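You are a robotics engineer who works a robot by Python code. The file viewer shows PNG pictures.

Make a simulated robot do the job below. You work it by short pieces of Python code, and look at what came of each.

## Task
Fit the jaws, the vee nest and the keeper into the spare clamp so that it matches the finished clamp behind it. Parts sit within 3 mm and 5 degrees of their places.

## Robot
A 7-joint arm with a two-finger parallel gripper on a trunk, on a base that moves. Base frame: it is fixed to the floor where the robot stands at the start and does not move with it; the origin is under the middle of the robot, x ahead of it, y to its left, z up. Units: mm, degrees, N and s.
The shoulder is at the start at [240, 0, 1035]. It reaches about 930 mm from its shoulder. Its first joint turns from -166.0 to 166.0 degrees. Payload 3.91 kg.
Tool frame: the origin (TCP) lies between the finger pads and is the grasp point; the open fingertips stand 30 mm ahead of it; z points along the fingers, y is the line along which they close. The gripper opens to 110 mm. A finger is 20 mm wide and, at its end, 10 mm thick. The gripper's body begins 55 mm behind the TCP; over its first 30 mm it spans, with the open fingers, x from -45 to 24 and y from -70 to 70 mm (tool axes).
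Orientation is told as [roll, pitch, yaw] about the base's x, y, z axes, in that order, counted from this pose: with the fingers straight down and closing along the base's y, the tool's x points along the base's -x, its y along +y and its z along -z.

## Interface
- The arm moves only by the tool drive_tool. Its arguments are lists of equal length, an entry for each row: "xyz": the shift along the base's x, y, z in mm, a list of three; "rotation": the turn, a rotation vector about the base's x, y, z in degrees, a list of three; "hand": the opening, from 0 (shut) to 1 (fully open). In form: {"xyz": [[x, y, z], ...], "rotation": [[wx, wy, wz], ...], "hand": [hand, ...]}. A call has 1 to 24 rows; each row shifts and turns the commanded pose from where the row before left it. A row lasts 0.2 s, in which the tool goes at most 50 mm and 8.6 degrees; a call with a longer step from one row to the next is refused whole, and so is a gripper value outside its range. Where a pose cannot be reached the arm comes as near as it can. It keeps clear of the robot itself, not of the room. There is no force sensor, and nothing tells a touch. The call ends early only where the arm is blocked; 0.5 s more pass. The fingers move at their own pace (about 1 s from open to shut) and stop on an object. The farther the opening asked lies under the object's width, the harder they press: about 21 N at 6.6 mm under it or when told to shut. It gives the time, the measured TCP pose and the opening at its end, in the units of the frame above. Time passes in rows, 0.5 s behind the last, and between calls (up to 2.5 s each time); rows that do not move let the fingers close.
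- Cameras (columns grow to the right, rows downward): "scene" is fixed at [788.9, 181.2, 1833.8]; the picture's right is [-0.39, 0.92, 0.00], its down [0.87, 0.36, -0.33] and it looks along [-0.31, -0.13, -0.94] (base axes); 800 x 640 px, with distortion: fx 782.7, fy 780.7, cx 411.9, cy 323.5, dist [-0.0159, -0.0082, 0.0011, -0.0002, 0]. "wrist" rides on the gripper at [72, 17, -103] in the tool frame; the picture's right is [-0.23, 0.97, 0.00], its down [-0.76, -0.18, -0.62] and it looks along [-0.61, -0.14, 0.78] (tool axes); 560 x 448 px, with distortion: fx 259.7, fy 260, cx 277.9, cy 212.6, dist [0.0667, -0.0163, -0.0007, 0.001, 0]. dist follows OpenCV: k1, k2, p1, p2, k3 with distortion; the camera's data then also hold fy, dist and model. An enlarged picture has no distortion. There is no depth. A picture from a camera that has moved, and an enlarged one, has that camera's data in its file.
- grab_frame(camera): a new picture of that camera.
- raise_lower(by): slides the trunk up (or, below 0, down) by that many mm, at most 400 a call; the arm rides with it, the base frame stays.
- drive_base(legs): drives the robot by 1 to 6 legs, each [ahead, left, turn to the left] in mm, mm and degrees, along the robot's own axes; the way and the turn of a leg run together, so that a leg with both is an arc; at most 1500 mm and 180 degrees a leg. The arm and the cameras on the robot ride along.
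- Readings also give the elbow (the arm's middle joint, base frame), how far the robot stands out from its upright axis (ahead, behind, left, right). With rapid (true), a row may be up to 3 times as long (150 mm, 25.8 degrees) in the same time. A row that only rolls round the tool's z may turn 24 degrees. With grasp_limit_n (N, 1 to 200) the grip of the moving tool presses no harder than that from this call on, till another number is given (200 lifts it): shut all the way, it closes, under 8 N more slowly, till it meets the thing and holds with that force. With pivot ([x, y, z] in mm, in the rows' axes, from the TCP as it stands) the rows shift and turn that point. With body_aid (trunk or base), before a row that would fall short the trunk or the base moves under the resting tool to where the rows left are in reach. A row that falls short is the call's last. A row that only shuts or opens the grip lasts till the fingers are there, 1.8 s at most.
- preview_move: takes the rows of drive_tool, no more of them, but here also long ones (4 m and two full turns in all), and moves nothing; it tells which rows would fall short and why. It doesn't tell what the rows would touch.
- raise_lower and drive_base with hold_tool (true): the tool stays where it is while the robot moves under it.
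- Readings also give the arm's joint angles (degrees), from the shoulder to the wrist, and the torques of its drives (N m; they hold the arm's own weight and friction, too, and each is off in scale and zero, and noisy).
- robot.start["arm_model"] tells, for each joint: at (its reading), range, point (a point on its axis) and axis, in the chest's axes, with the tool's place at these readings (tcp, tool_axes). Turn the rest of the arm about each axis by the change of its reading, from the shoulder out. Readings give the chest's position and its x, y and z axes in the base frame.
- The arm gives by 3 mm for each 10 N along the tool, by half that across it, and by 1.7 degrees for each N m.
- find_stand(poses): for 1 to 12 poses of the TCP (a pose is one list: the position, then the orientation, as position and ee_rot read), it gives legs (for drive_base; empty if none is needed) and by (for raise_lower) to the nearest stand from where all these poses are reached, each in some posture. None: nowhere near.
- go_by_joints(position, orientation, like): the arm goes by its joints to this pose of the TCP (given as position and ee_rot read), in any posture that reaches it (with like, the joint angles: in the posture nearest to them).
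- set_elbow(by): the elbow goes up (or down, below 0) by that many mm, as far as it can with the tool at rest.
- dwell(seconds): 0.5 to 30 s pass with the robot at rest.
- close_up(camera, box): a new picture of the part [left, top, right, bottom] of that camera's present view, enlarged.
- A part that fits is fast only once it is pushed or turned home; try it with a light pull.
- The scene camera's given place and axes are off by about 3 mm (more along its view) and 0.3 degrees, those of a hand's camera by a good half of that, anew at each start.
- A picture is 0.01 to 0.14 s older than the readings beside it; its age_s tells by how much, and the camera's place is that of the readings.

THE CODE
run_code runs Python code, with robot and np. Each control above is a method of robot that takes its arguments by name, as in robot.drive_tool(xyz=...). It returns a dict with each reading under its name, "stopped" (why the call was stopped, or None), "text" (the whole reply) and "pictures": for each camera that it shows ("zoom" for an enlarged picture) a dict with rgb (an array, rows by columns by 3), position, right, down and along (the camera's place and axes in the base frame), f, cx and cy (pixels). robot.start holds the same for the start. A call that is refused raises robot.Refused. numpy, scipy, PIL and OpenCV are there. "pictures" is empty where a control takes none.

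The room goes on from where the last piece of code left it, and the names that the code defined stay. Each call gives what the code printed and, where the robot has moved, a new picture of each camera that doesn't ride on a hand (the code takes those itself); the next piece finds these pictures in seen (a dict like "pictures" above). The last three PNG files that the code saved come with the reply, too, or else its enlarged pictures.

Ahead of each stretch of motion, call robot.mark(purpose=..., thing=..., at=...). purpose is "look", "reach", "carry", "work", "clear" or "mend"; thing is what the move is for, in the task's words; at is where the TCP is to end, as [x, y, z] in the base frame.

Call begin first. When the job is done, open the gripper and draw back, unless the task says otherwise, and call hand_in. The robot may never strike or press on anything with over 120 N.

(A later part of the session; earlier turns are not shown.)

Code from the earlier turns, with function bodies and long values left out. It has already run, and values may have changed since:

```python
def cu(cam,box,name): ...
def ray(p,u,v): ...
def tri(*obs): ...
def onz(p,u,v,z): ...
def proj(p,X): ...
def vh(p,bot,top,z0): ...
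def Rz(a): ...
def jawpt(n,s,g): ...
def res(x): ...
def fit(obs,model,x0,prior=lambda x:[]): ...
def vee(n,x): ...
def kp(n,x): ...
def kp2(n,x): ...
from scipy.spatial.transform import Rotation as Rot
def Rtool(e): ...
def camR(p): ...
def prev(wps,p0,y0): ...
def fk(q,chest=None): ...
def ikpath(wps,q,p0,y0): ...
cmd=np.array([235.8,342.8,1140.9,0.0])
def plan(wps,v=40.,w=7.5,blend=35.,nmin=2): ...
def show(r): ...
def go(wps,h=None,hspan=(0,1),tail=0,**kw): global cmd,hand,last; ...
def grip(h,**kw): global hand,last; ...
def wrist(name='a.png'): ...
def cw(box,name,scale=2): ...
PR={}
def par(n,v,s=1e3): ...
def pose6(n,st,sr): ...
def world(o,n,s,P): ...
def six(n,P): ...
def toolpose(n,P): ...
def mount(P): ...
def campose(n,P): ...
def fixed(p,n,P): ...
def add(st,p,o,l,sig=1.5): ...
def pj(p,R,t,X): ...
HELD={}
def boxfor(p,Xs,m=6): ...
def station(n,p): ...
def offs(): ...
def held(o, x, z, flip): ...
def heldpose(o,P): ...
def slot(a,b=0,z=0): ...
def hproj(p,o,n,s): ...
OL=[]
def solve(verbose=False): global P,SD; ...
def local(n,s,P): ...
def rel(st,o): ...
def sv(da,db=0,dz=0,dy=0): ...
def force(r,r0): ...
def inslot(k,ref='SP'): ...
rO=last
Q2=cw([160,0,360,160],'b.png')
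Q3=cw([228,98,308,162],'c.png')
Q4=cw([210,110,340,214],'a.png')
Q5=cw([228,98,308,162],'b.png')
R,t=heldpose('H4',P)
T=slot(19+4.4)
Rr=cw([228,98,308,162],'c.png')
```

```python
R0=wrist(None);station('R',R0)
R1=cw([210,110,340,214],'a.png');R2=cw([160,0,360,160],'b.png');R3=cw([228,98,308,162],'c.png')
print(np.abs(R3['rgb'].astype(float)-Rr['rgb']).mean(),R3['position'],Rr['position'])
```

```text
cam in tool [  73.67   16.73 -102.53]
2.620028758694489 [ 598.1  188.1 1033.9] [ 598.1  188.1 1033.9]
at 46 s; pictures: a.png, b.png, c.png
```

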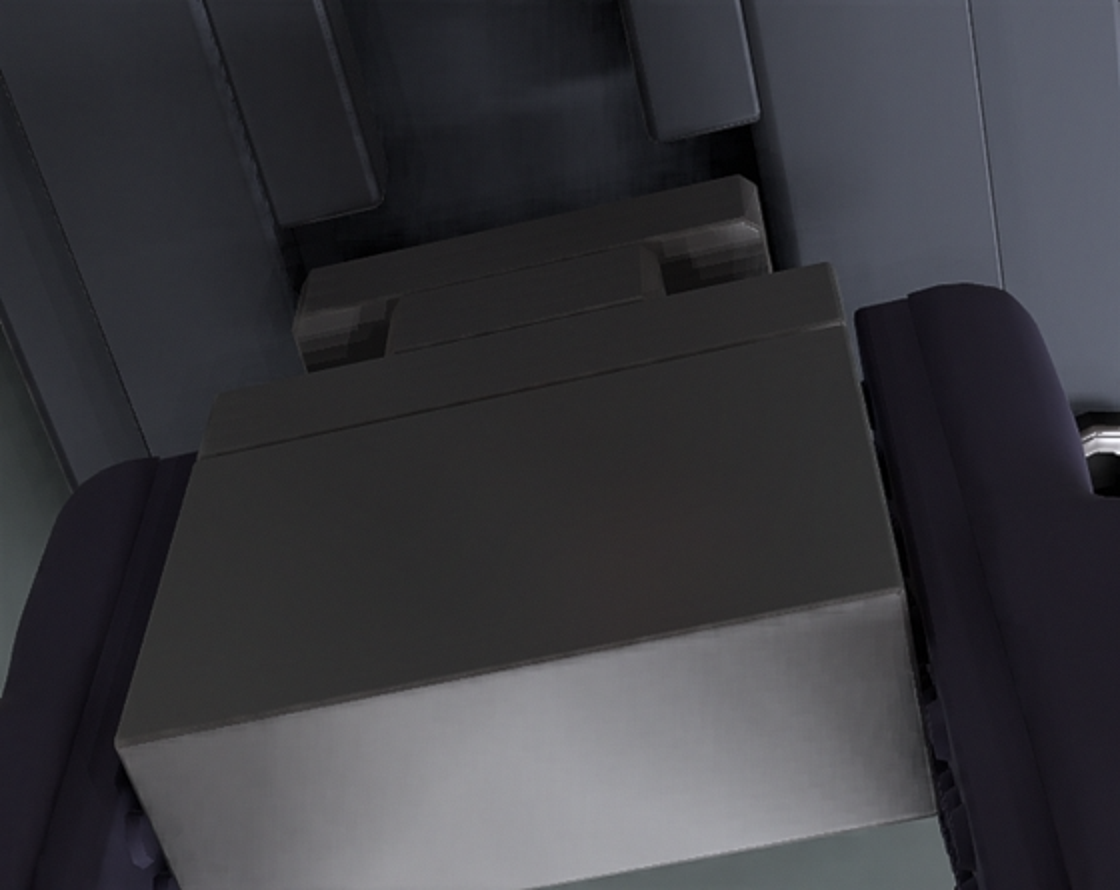

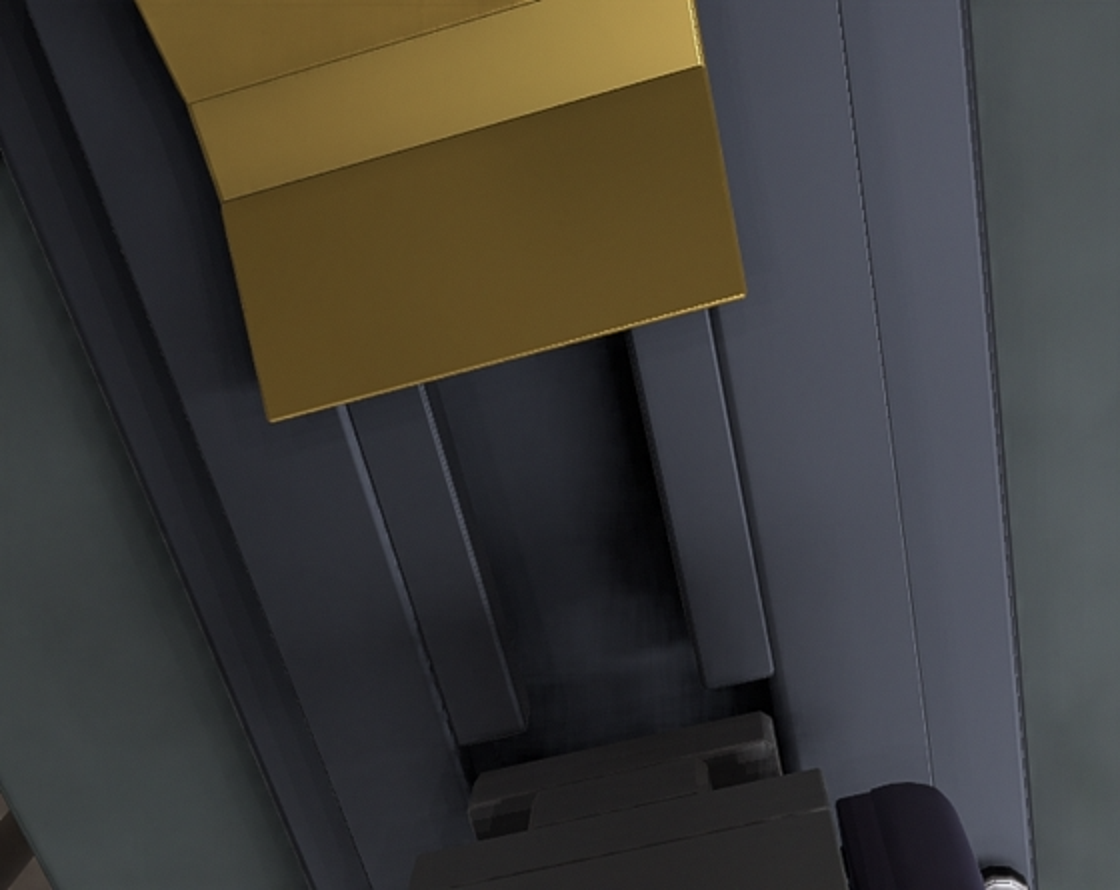

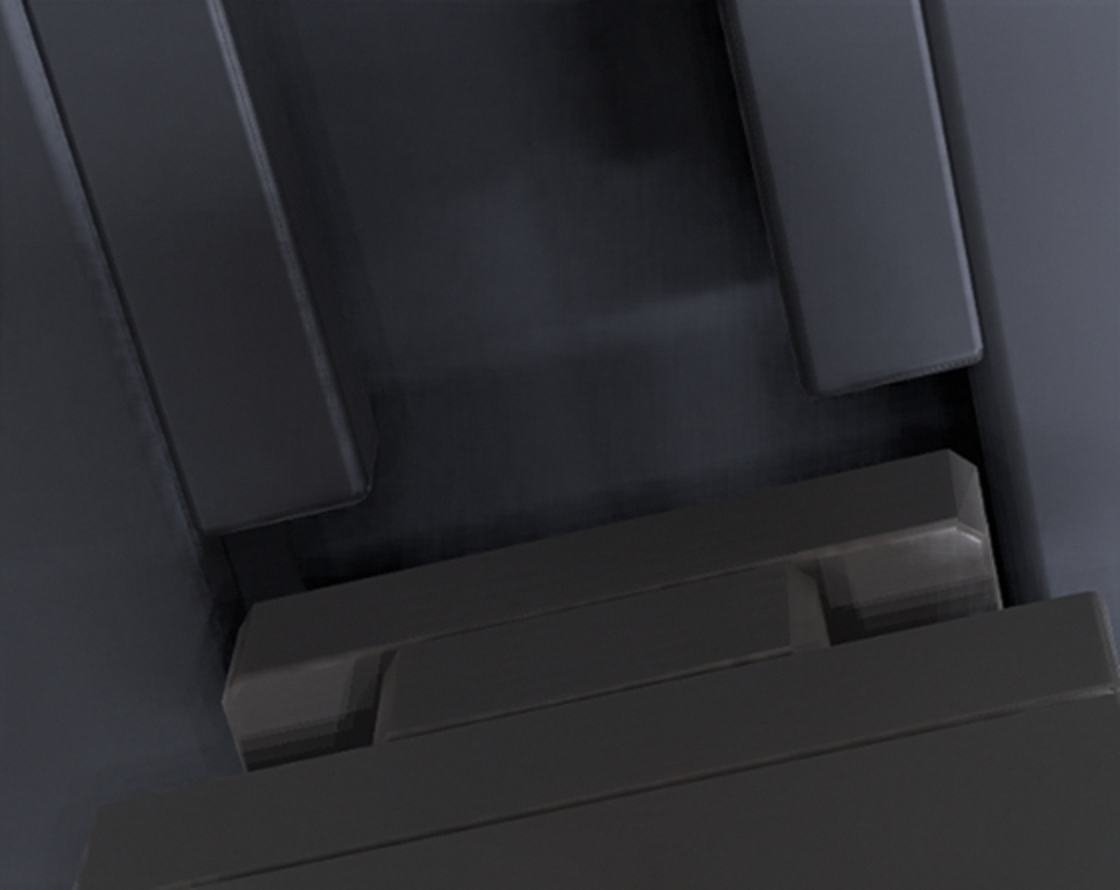

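```python
held('H5',-4.4,47,1)
add('R',R3,'SP',[('li',1,372,497),('li',-1,813,397),('lo',1,206,537),('lo',-1,985,358)],3)
add('R',R3,'H5',[('fo-',-1,252,604),('fo-',1,948,449),('fb',-1,100,806),('fb',1,1097,590)],3)
add('R',R1,'H5',[('tf',-1,115,746),('tf',1,902,591),('tb',1,936,814)],2)
add('R',R2,'I2',[('vt-',1,269,422),('vt-',-1,746,296),('vv-',1,223,202),('vv-',-1,704,65),('vv+',1,189,104)],2)
for a in [('ro1','ro2',-1,838,0),('ro1','ro2',-1,933,780),('ro1','ro2',1,25,0),('ro1','ro2',1,368,885)]:OL.append(('R',R2,'SP')+a+(2.5,))
solve();lR=rel('R','H5');R,t=toolpose('R',P);print(t-cmd[:3],Rot.from_matrix(R@Rtool([0,0,cmd[3]]).T).as_rotvec(degrees=True))
R,t=heldpose('H5',P);print(t,Rot.from_matrix(R@HELD['H5'][0].T).as_rotvec(degrees=True))
for a in (('D','H1'),('E','H1'),('J','H2'),('K','H2'),('O','H3'),('Q','H4')):rel(*a)
```

```text
rms 0.69 bad [('sc', 'SP', 'e2i', -1, array([-3.1, -0.2])), ('Q', 'H4', 'fo-', -1, array([3.1, 0.7]))] lines [-0.2 -1.3 -0.5  0.8 -0.2  0.1  0.7 -0.3 -0.6 -0.9 -0.3  0.6  0.5  0.
  0.1 -0.4 -0.6 -0.6 -0.1 -0.1  0.4 -0.4 -0.6 -1.6  0.3  0.9  0.6 -0.1
 -0.5 -0.5 -0.3  0.6 -0.4  0.2 -0.9 -0.4 -0.3 -0.1 -0.8 -1.7]
part in slot frame [18.45  0.1  33.16] rot [-0.1   0.17 -0.02]
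[-0.2  -1.5  -0.03] [-0.09 -0.01  0.09]
[-4.53  0.18 46.65] [-0.09 -0.08  0.08]
part in slot frame [18.68  0.45 42.86] rot [ 0.21  0.09 -0.08]
part in slot frame [18.53 -0.36 14.05] rot [0.25 0.04 0.03]
part in slot frame [19.23  0.59 38.05] rot [ 0.18 -0.06  0.13]
part in slot frame [17.99 -0.2  15.49] rot [ 0.46 -0.02  0.11]
part in slot frame [19.37  0.84 38.77] rot [ 0.17  0.28 -0.  ]
part in slot frame [20.18 -3.24 29.81] rot [-1.02  0.   -0.07]
at 46 s; pictures: none, as the robot has not moved
```

```python
rR=last;go([sv(.6,0,-2),sv(.6,0,-8)],v=4,blend=1);F=force(last,rR);print(F)
if F[2]<5:
    go([sv(0,0,-11.2)],v=6);print(force(last,rR))
U0=wrist(None);station('U',U0)
U1=cw([210,110,340,214],'a.png');U2=cw([160,0,360,160],'b.png');U3=cw([228,98,308,162],'c.png')
```

```text
{'stopped': None, 't': 47.5, 'position': [585.7, 114.3, 923.3], 'ee_rot': [0.0, -0.1, -86.2], 'width': 39.8, 'elbow': [495.0, -232.3, 1147.3], 'joint angles': [48.6, 107.1, -82.1, 128.4, -71.8, 85.5, -13.6], 'joint torques': [1.45, 11.48, 9.23, -3.17, -0.05, 0.03, -0.02], 'chest position': [139.8, 0.8, 1036.6]} cmd [586.44 115.97 923.5  -86.33]
[0.24 0.5  0.87]
{'stopped': None, 't': 48.9, 'position': [586.1, 115.4, 913.3], 'ee_rot': [0.1, 0.0, -86.2], 'width': 39.8, 'elbow': [494.7, -235.6, 1145.2], 'joint angles': [48.4, 106.5, -83.7, 129.1, -73.3, 84.4, -13.0], 'joint torques': [1.23, 11.3, 8.79, -2.44, 0.23, 0.31, -0.01], 'chest position': [139.8, 0.9, 1036.6]} cmd [586.44 115.97 912.3  -86.33]
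[1.97 0.83 1.5 ]
cam in tool [  73.33   15.77 -101.27]
at 49 s; pictures: scene, a.png, b.png, c.png
```

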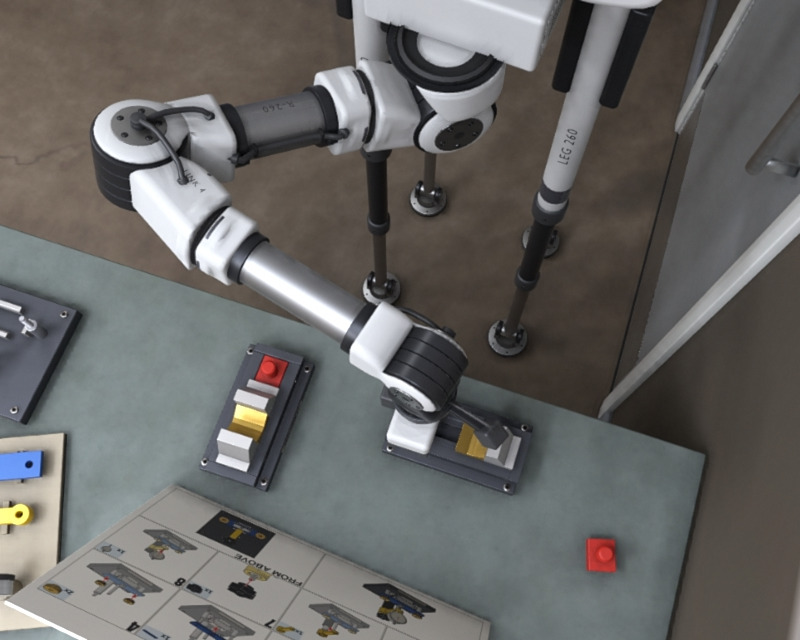

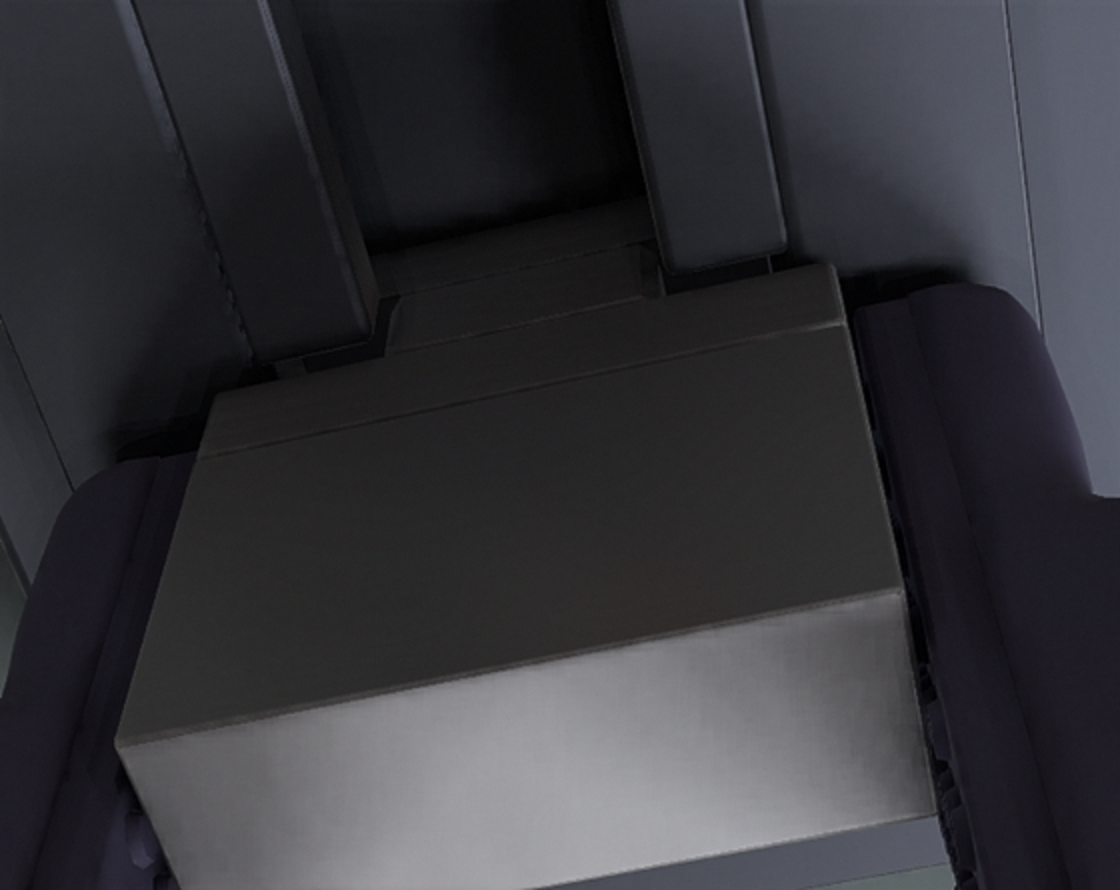

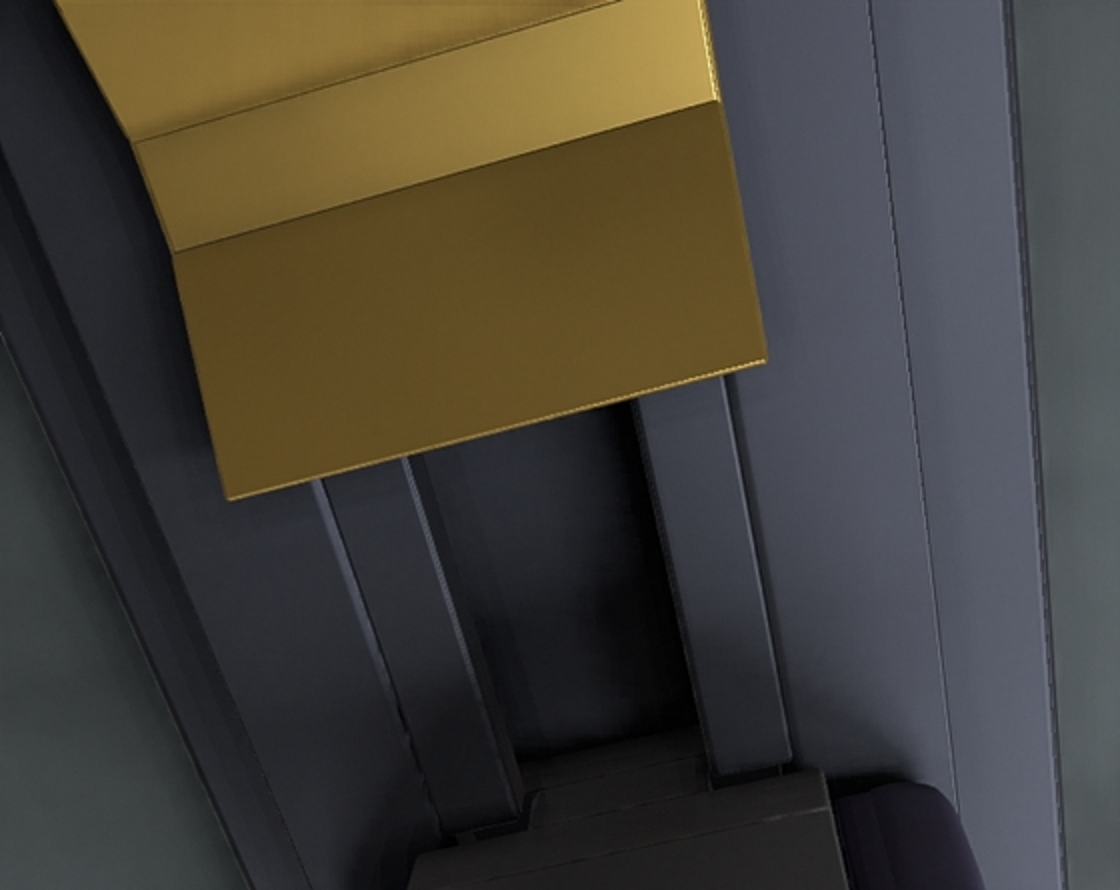

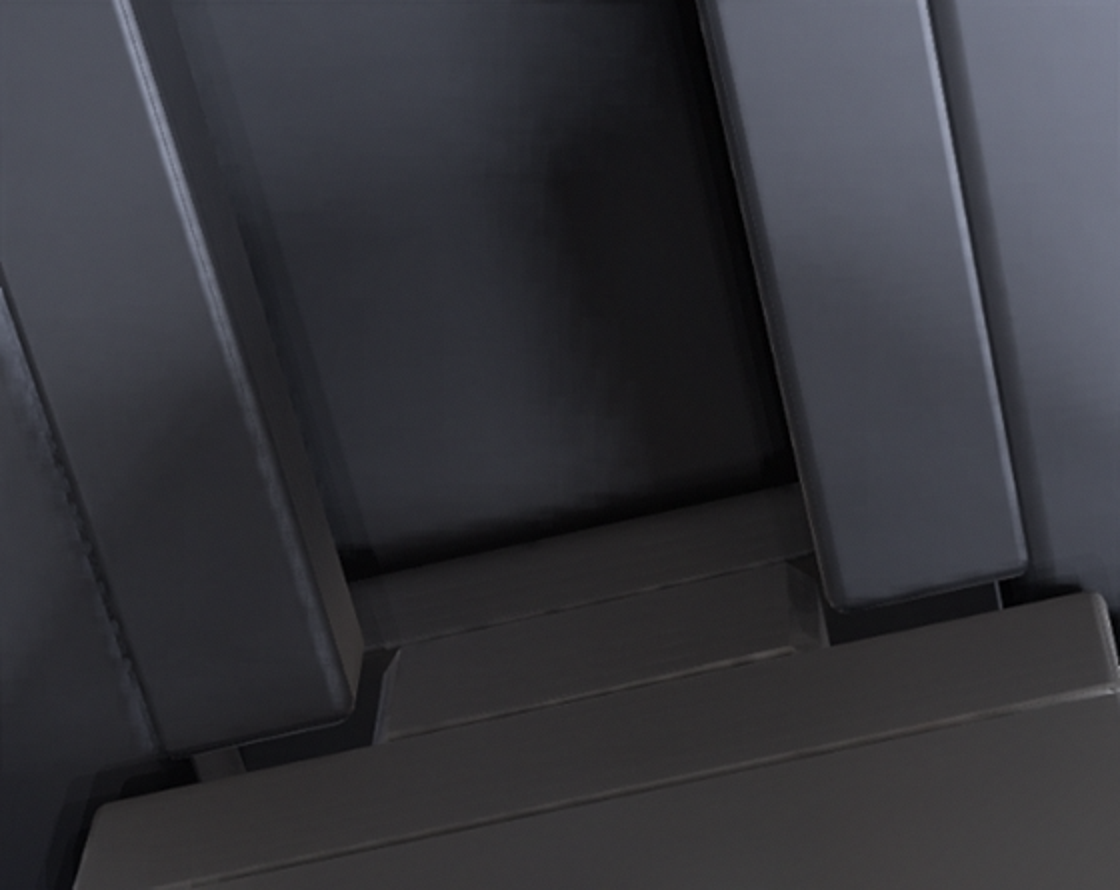

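```python
add('U',U3,'SP',[('li',1,348,718),('li',-1,837,615),('lo',1,166,757),('lo',-1,1029,573),('lb',1,363,647)],3)
add('U',U2,'I2',[('vt-',1,227,500),('vt-',-1,768,361),('vv-',1,174,252),('vv-',-1,720,99),('vv+',1,132,143)],2)
for a in [('ro1','ro2',-1,868,0),('ro1','ro2',-1,957,800),('ro1','ro2',1,0,145),('ro1','ro2',1,308,885)]:OL.append(('U',U2,'SP')+a+(2.5,))
solve();lU=rel('U','H5');rel('E','H1');inslot('I2');print(toolpose('U',P)[1]-cmd[:3])
```

```text
rms 0.69 bad [('sc', 'SP', 'e2i', -1, array([-3.1, -0.2])), ('Q', 'H4', 'fo-', -1, array([3.1, 0.7]))] lines [-0.2 -1.3 -0.5  0.9 -0.3  0.1  0.7 -0.3 -0.6 -0.9 -0.3  0.6  0.5 -0.
  0.1 -0.4 -0.6 -0.6 -0.2 -0.1  0.4 -0.4 -0.6 -1.6  0.3  0.9  0.6 -0.2
 -0.5 -0.5 -0.2  0.7 -0.4  0.2 -0.8 -0.3 -0.3 -0.1 -0.7 -1.6 -0.1  0.2
 -0.5 -0.8]
part in slot frame [19.82  0.17 14.24] rot [-0.21  0.13  0.07]
part in slot frame [18.53 -0.36 14.07] rot [0.26 0.04 0.04]
I2 [92.67 -0.47  0.  ] -0.0716816426955944 14.006754894714048
[-0.46 -0.8   0.29]
at 49 s; pictures: none, as the robot has not moved
```

```python
T=slot(56.5+4.5);robot.mark(purpose='work',thing='second jaw',at=[round(T[0]),round(T[1]),913])
rU=last
go([sv(7,-.3,0)],v=3.5);F=force(last,rR);print(F)
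if not last['stopped'] and abs(F[1])<7:
    go([sv(31.4,0,0)],v=9);print(force(last,rR))
V0=wrist(None);station('V',V0)
V1=cw([170,0,400,184],'a.png');V3=cw([210,110,340,214],'c.png')
```

```text
{'stopped': None, 't': 50.1, 'position': [585.2, 123.4, 912.9], 'ee_rot': [-0.1, -0.1, -86.2], 'width': 39.8, 'elbow': [499.7, -226.6, 1143.0], 'joint angles': [46.9, 106.6, -84.0, 128.5, -73.2, 84.4, -12.3], 'joint torques': [0.55, 11.99, 8.94, -3.42, 0.0, 0.07, -0.03], 'chest position': [139.7, 0.8, 1036.6]} cmd [586.29 122.98 912.3  -86.33]
[-0.09 -0.41  1.3 ]
{'stopped': None, 't': 51.4, 'position': [583.8, 153.4, 912.4], 'ee_rot': [-0.1, -0.2, -86.3], 'width': 39.8, 'elbow': [520.3, -201.8, 1144.1], 'joint angles': [41.5, 107.3, -84.9, 126.7, -73.0, 84.0, -8.8], 'joint torques': [-0.95, 12.13, 9.74, -3.19, 0.0, -0.9, 0.03], 'chest position': [139.6, 0.6, 1036.6]} cmd [584.26 154.31 912.3  -86.33]
[ 0.42 -3.96  0.57]
cam in tool [  72.09   17.03 -101.28]
at 51 s; pictures: scene, a.png, c.png
```

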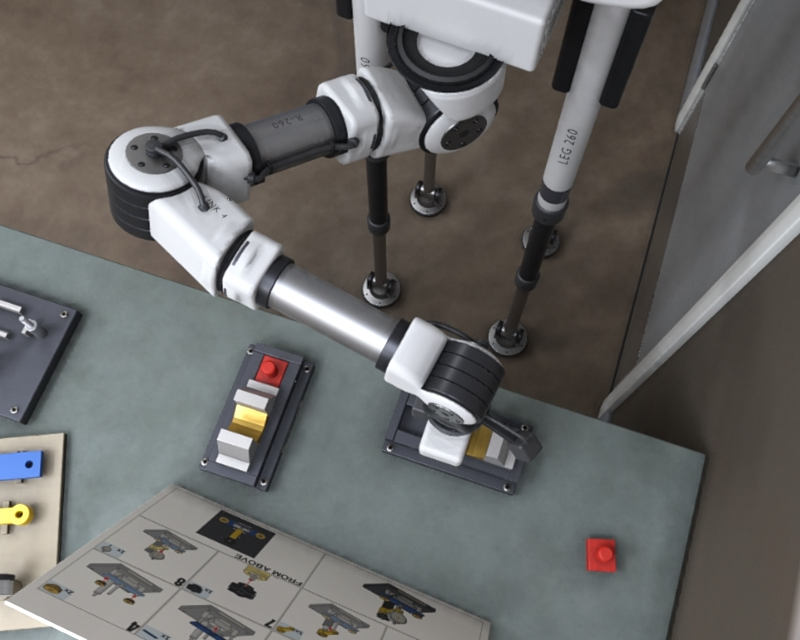

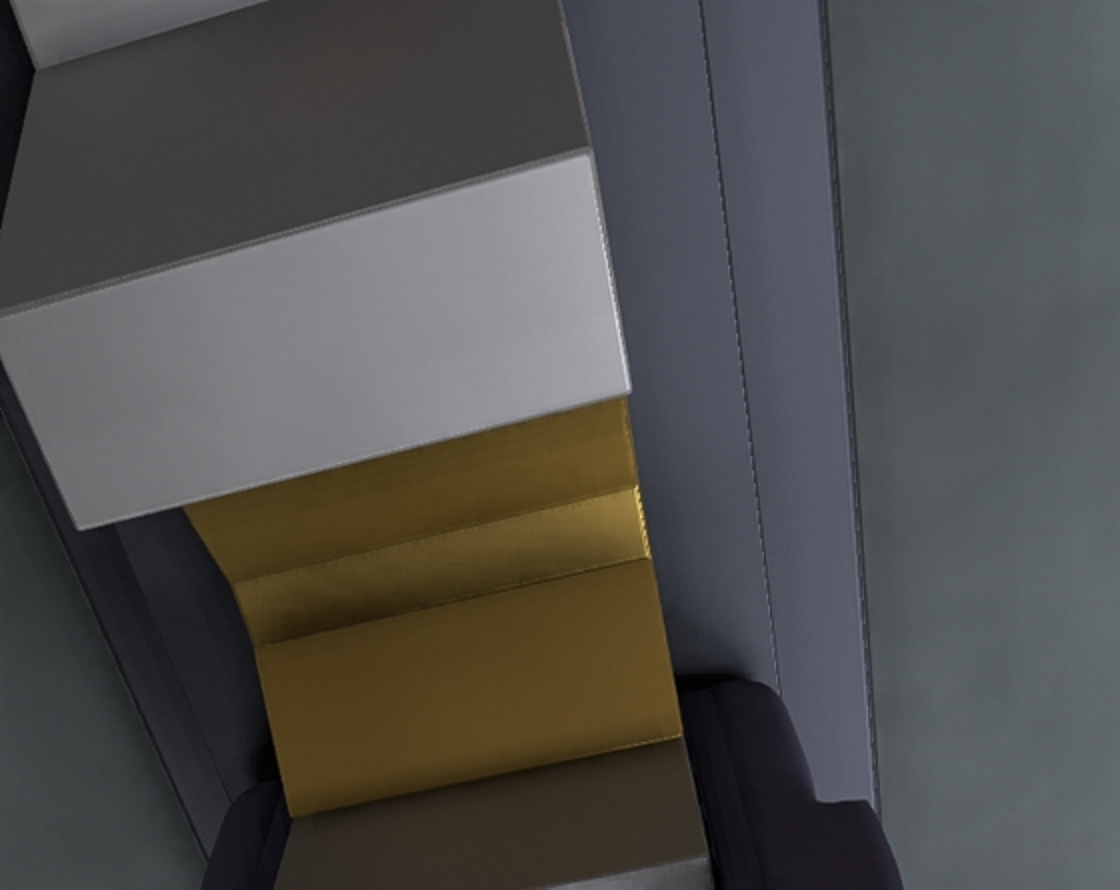

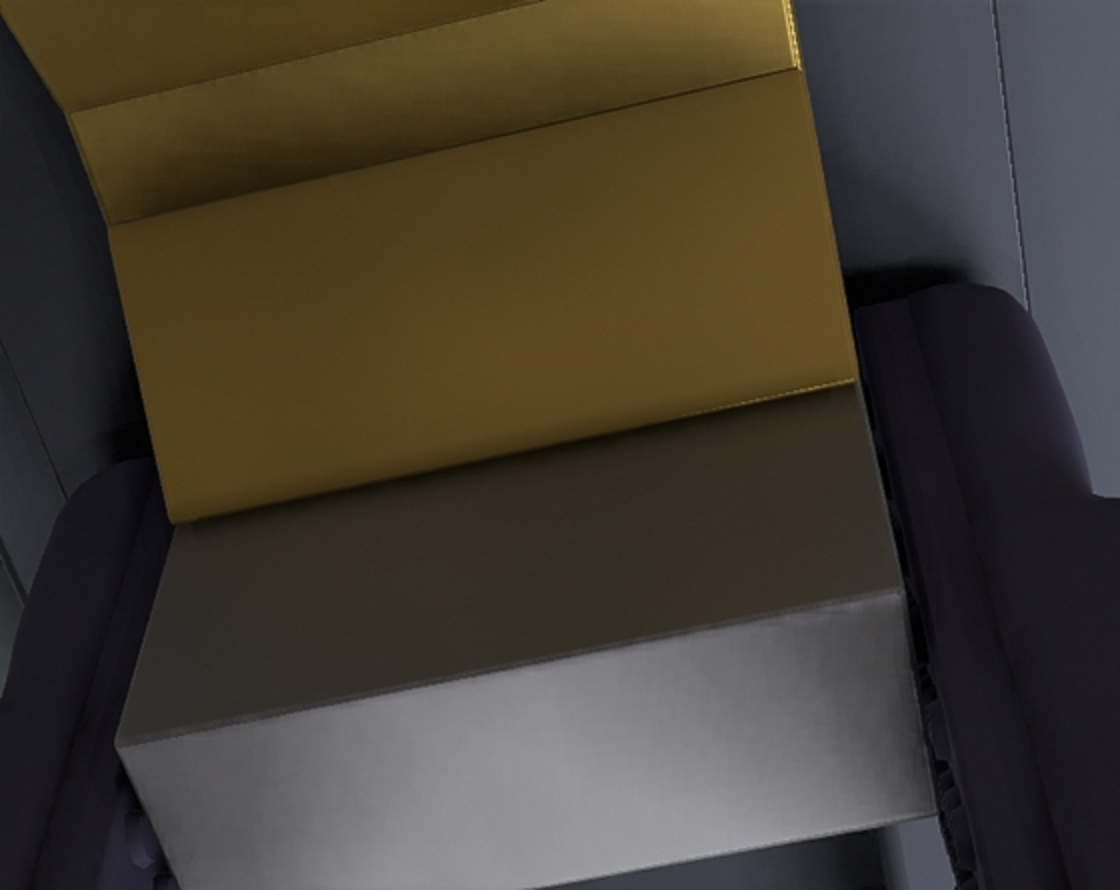

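```python
x,y,a=P['KEx'],P['KEy']+1.5,P['KEa'];print(x,y,a)
robot.mark(purpose='clear',thing='second jaw',at=[584,154,975])
grip(0.56)
robot.mark(purpose='reach',thing='keeper',at=[round(x),round(y),899])
go([[cmd[0],cmd[1]-1,995,cmd[3]],[x,y,990,a],[x,y,936,a]],blend=[32,40],h=0.36,hspan=(.35,.9))
print(last['stands out'])
X0=wrist();station('X',X0)
X1=cw(boxfor(fixed(X0,'X',P),[world('KE',n,s,P) for n in ('kt+','kt-','kb-','kk') for s in(1,-1)],12),'b.png')
for n in ('kb-','kt-','kt+','kk'):print(n,[proj(fixed(X1,'X',P),world('KE',n,s,P))[0].round(0) for s in (-1,1)])
zs2=cu('scene',[380,380,540,508],'c.png')
```

```text
648.8504745091668 374.7029814928687 19.388599220385657
{'stopped': None, 't': 52.2, 'position': [583.2, 154.2, 912.5], 'ee_rot': [-0.1, -0.2, -86.2], 'width': 61.8, 'elbow': [517.1, -197.7, 1146.9], 'joint angles': [41.4, 107.3, -84.9, 126.7, -73.0, 83.9, -8.6], 'joint torques': [1.18, 12.06, 9.09, -2.89, 0.01, 0.07, -0.03], 'chest position': [139.7, 0.9, 1036.6]} cmd [584.26 154.31 912.3  -86.33]
{'stopped': None, 't': 56.5, 'position': [649.7, 373.3, 936.2], 'ee_rot': [0.0, 0.0, 19.6], 'width': 39.8, 'elbow': [595.0, 19.1, 1090.5], 'joint angles': [2.6, 98.7, -83.2, 88.5, -81.4, 96.9, -112.7], 'joint torques': [0.76, 17.76, 10.05, -2.06, -0.01, 0.14, -0.02], 'chest position': [139.6, -0.1, 1034.2]} cmd [648.85 374.7  936.    19.39]
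[698.0, 340.0, 434.0, 340.0]
cam in tool [  72.17   17.31 -102.6 ]
kb- [array([308., 229.]), array([743., 125.])]
kt- [array([288., 301.]), array([753., 192.])]
kt+ [array([433., 778.]), array([847., 692.])]
kk [array([579., 648.]), array([579., 648.])]
c.png (640, 800, 3) {'position': array([ 788.9,  181.2, 1833.8]), 'right': array([-0.39,  0.92,  0.  ]), 'down': array([ 0.87,  0.36, -0.33]), 'along': array([-0.31, -0.13, -0.94]), 'f': 3898.4, 'cx': 160.1, 'cy': -282.1, 'age_s': 0.124}
at 56 s; pictures: scene, a.png, b.png, c.png
```

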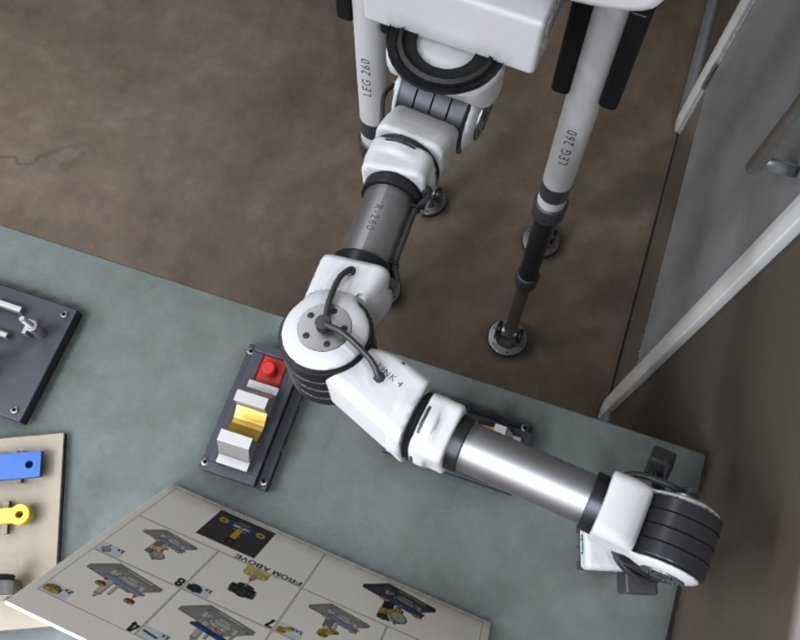

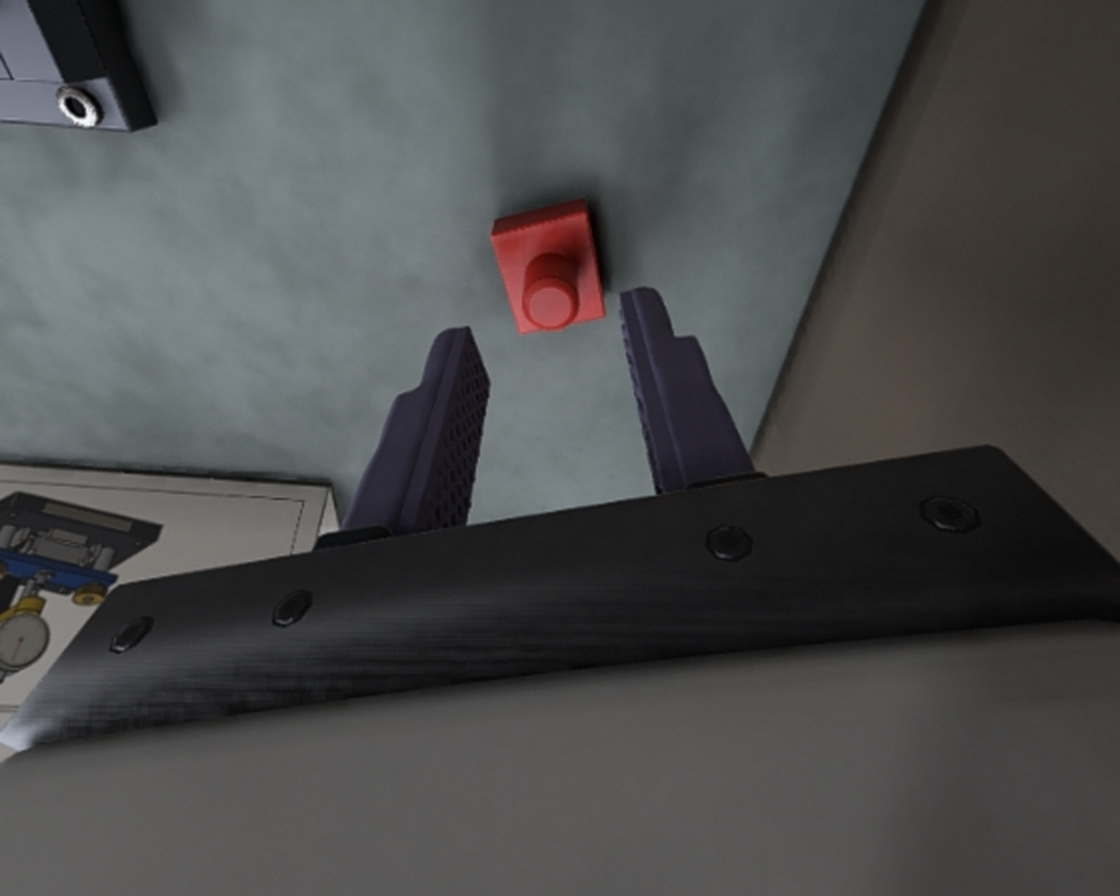

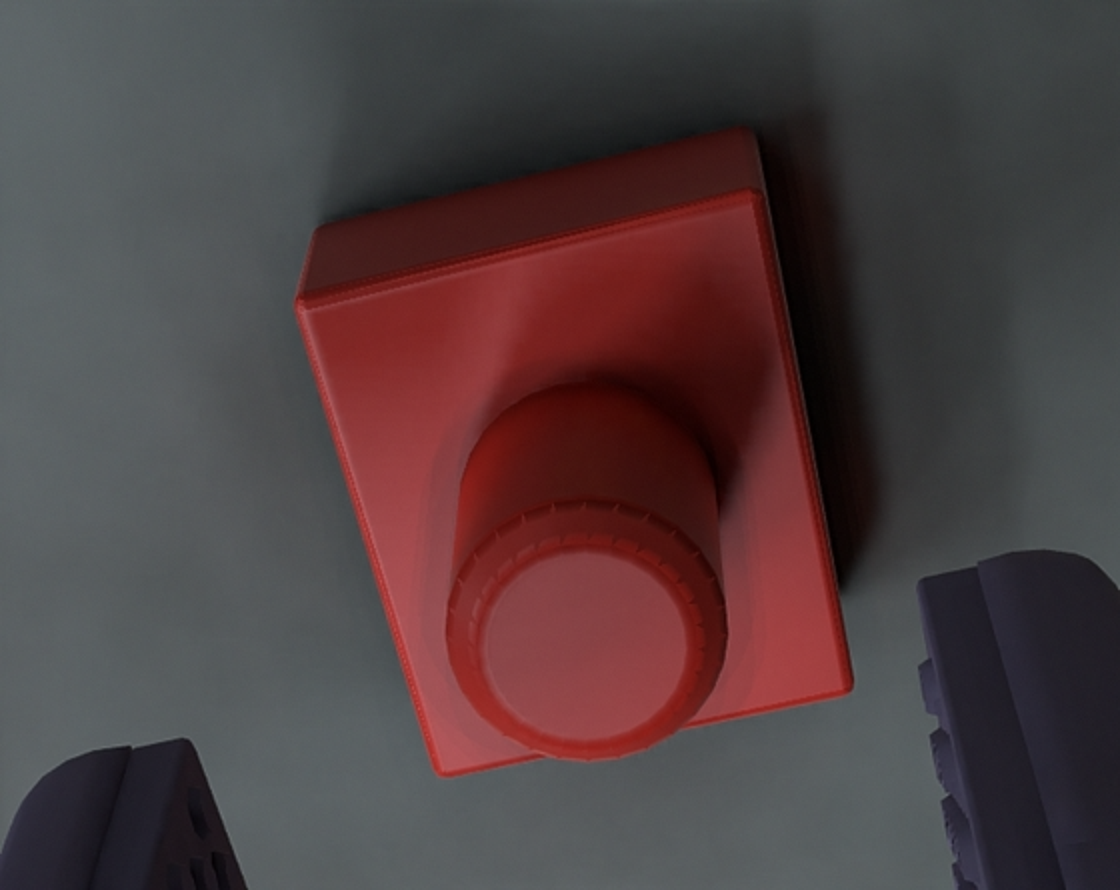

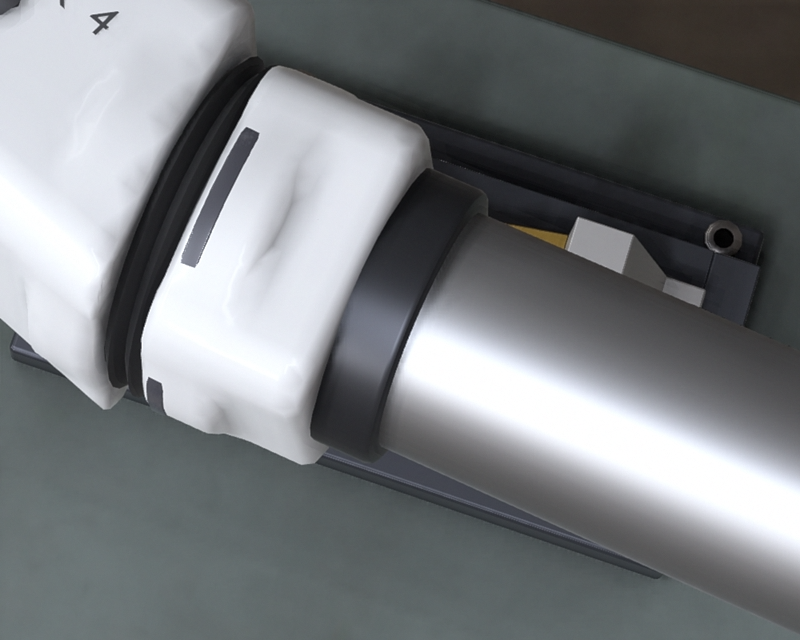

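```python
add('X',X1,'KE',[('kb-',-1,315,227),('kb-',1,751,124),('kt-',-1,295,300),('kt-',1,760,190),('kt+',-1,440,779),('kt+',1,855,692),('kk',0,586,646)],3)
solve();R,t=toolpose('X',P);print(t,t-cmd[:3],P['KEx'],P['KEy'],P['KEa'],P['zt'],{k:round(float(P[k]),2) for k in 'KL KW KH KK'.split()})
d=np.array([P['KEx'],P['KEy'],P['zt']+48.3])-t;print(d)
assert np.abs(d[:2]).max()<3
go([cmd+np.r_[d,0]],h=0.28,hspan=(0.4,1),v=18)
grip(0.0)
Y0=wrist(None);station('Y',Y0)
Y1=cw([215,100,335,196],'b.png')
held('H6',0,48.3,1);PR['H6r2'][1]=5;PR['H6t1'][1]=.3
for n in ('kb-','kt-','kt+','kk'):print(n,[hproj(Y1,'H6',n,s) for s in (-1,1)])
```

```text
rms 0.68 bad [('sc', 'SP', 'e2i', -1, array([-3.1, -0.2])), ('Q', 'H4', 'fo-', -1, array([3.1, 0.7]))] lines [-0.2 -1.3 -0.5  0.9 -0.3  0.1  0.7 -0.3 -0.6 -0.9 -0.3  0.6  0.5 -0.
  0.1 -0.4 -0.6 -0.6 -0.2 -0.1  0.4 -0.4 -0.6 -1.6  0.3  0.9  0.7 -0.2
 -0.5 -0.5 -0.2  0.7 -0.4  0.2 -0.8 -0.3 -0.3 -0.1 -0.7 -1.6 -0.1  0.2
 -0.5 -0.8]
[650.66 373.61 936.41] [ 1.81 -1.09  0.41] 648.8090673055509 373.2803268441014 19.41133116324607 851.7429944223775 {'KL': 36.39, 'KW': 31.44, 'KH': 15.24, 'KK': 37.46}
[ -1.85  -0.33 -36.36]
{'stopped': None, 't': 58.0, 'position': [650.8, 373.1, 897.7], 'ee_rot': [-0.1, 0.0, 19.7], 'width': 30.2, 'elbow': [597.4, 15.6, 1075.1], 'joint angles': [3.0, 96.1, -85.9, 90.2, -83.9, 94.2, -112.0], 'joint torques': [1.04, 18.19, 10.71, -1.48, 0.06, 0.09, -0.03], 'chest position': [139.7, -0.1, 1034.2]} cmd [647.   374.37 899.64  19.39]
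{'stopped': None, 't': 58.8, 'position': [650.8, 373.1, 897.8], 'ee_rot': [-0.1, 0.0, 19.7], 'width': 16.6, 'elbow': [597.4, 15.6, 1075.1], 'joint angles': [3.0, 96.1, -85.9, 90.2, -83.9, 94.2, -112.0], 'joint torques': [0.78, 17.74, 10.52, -1.65, 0.09, 0.06, -0.02], 'chest position': [139.7, -0.1, 1034.2]} cmd [647.   374.37 899.64  19.39]
cam in tool [  74.67   17.31 -104.03]
kb- [array([255., 304.]), array([746., 191.])]
kt- [array([227., 405.]), array([760., 285.])]
kt+ [array([399., 905.]), array([862., 815.])]
kk [array([562., 820.]), array([562., 820.])]
at 59 s; pictures: scene, b.png
```

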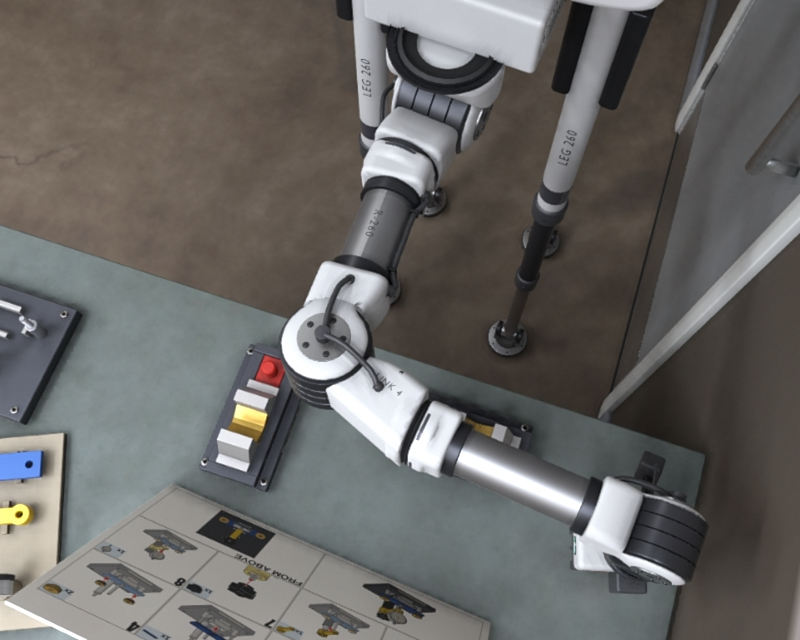

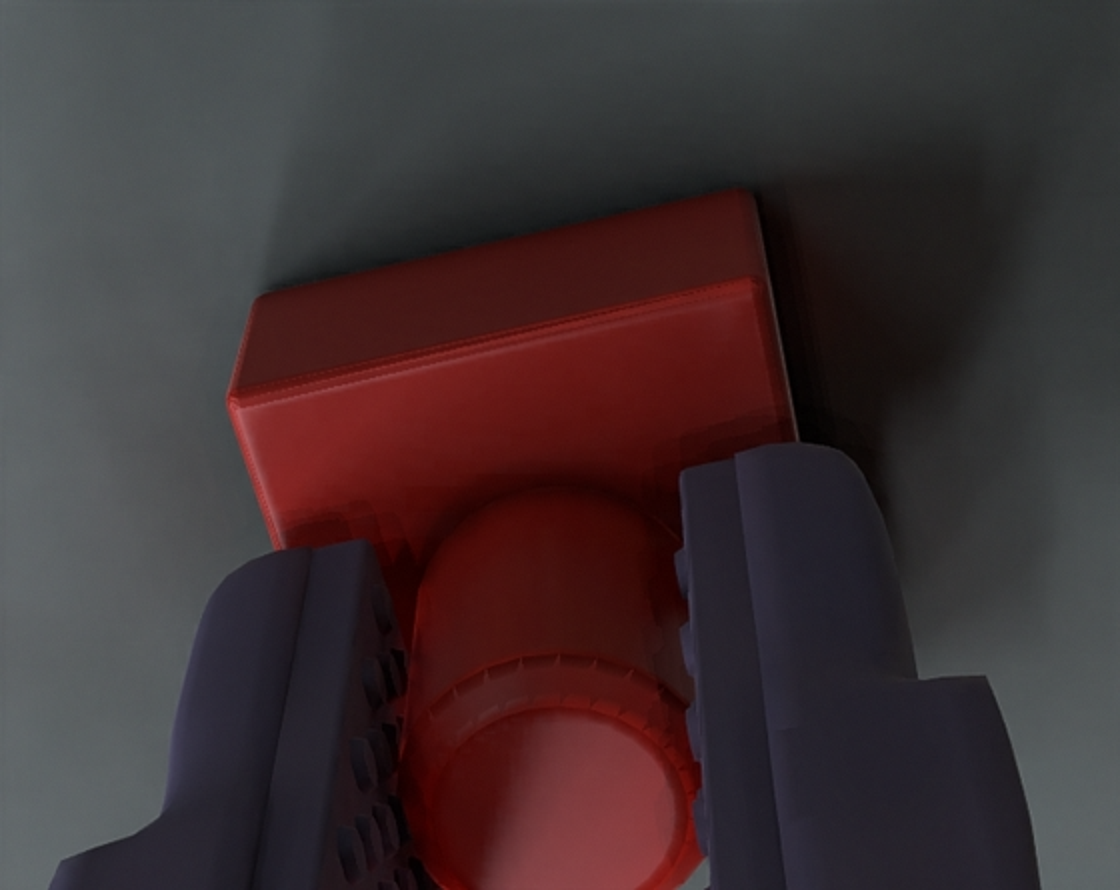

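```python
add('Y',Y1,'H6',[('kb-',-1,256,299),('kb-',1,749,186),('kt-',-1,226,399),('kt-',1,762,280),('kk',0,556,811)],3)
solve();R,t=heldpose('H6',P);rv=Rot.from_matrix(R@HELD['H6'][0].T).as_rotvec(degrees=True);print(t,rv)
yaw=P['SPa']-180+rv[2];T=slot(18.6-t[0])+[0,1.2,0];print(T,yaw)
robot.mark(purpose='carry',thing='keeper',at=[round(T[0]),round(T[1]),914])
go([[cmd[0],cmd[1],994,cmd[3]],[T[0],T[1],994,yaw],[T[0],T[1],945,yaw]],blend=[50,25])
Zq=cw([200,80,360,208],'a.png')
```

```text
rms 0.68 bad [('sc', 'SP', 'e2i', -1, array([-3.1, -0.2])), ('Q', 'H4', 'fo-', -1, array([3.2, 0.7]))] lines [-0.2 -1.3 -0.5  0.9 -0.3  0.1  0.7 -0.3 -0.6 -0.9 -0.3  0.6  0.5 -0.
  0.1 -0.4 -0.6 -0.6 -0.2 -0.1  0.4 -0.4 -0.6 -1.6  0.3  0.9  0.7 -0.2
 -0.5 -0.5 -0.2  0.7 -0.4  0.2 -0.8 -0.3 -0.3 -0.1 -0.7 -1.6 -0.1  0.2
 -0.5 -0.8]
[ 0.23  0.08 48.12] [-0.22 -0.66  0.22]
[586.81 110.44 851.72] -86.07871368743048
{'stopped': None, 't': 63.2, 'position': [587.6, 109.3, 942.7], 'ee_rot': [-0.3, 0.1, -85.9], 'width': 16.6, 'elbow': [487.7, -238.9, 1143.8], 'joint angles': [49.6, 107.0, -78.6, 127.4, -69.5, 88.3, -14.9], 'joint torques': [0.97, 11.75, 9.43, -3.51, -0.01, 0.06, -0.07], 'chest position': [139.8, -0.1, 1034.2]} cmd [586.81 110.44 945.   -86.08]
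at 63 s; pictures: scene, a.png
```

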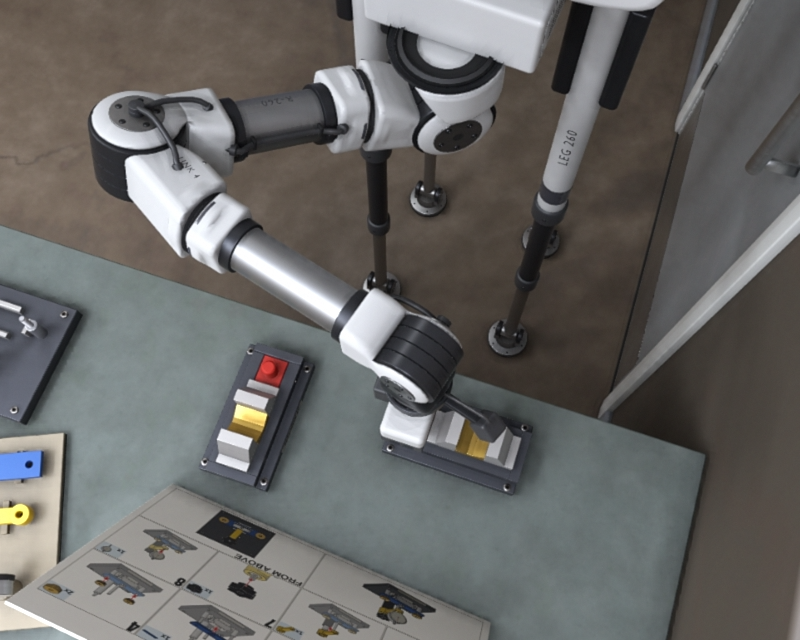

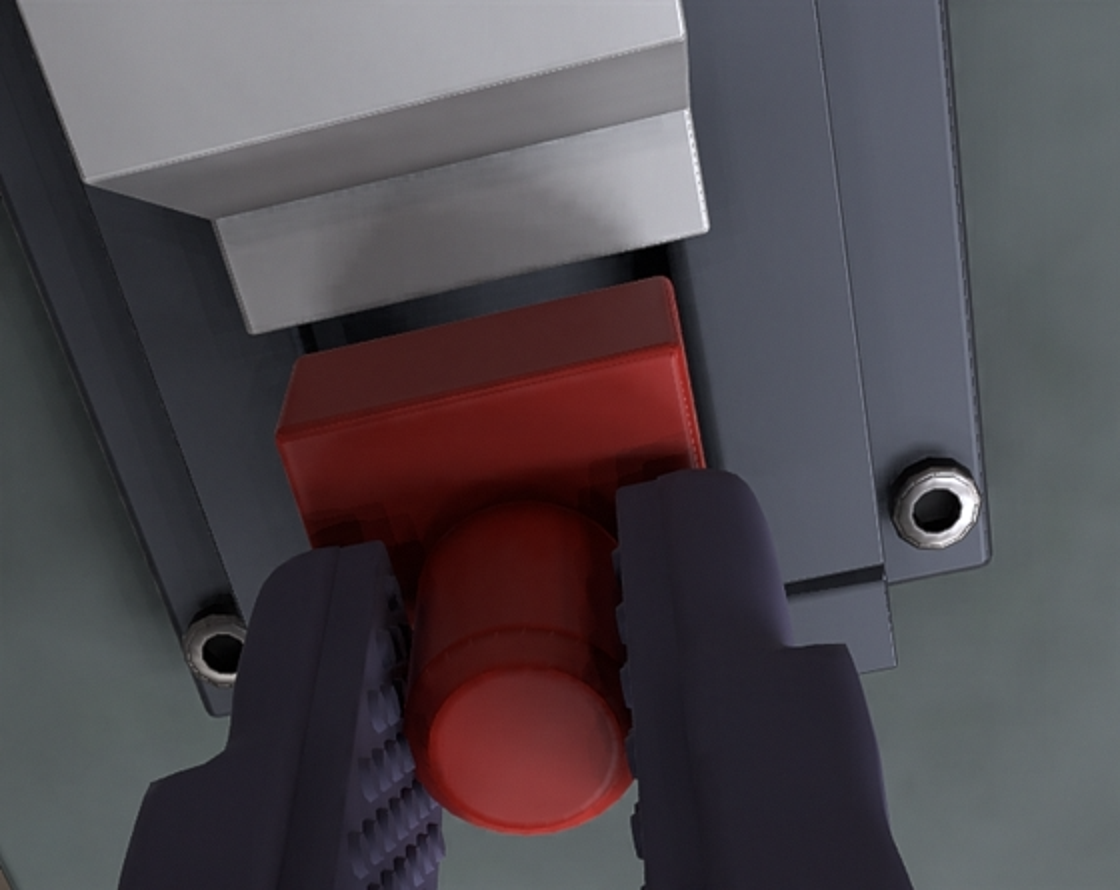

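```python
Z0=wrist(None);station('Z',Z0)
Z1=cw([200,80,360,208],'a.png');Z2=cw([160,0,360,160],'b.png');Z3=cw([290,110,370,174],'c.png')
_l2=local
def local(n,s,P):
    if n=='e1i':return (0,s*P['bw'],P['zr'])
    return _l2(n,s,P)
for p in (Z1,Z3):
  print()
  for n in ('s1','e1i','e1','li'):print(n,[proj(fixed(p,'Z',P),world('SP',n,s,P))[0].round(0) for s in (1,-1)])
for n in ('kb-','kt-','kk'):print(n,[hproj(Z1,'H6',n,s) for s in (-1,1)])
```

```text
cam in tool [  72.7    17.09 -102.66]

s1 [array([217., 647.]), array([931., 503.])]
e1i [array([260., 678.]), array([876., 556.])]
e1 [array([295., 773.]), array([889., 659.])]
li [array([362., 268.]), array([576., 219.])]

s1 [array([-824.,  881.]), array([605., 593.])]
e1i [array([-739.,  945.]), array([495., 699.])]
e1 [array([-669., 1133.]), array([520., 906.])]
li [array([-535.,  123.]), array([-107.,   25.])]
kb- [array([297., 360.]), array([667., 277.])]
kt- [array([275., 434.]), array([677., 346.])]
kk [array([524., 746.]), array([524., 746.])]
at 63 s; pictures: a.png, b.png, c.png
```

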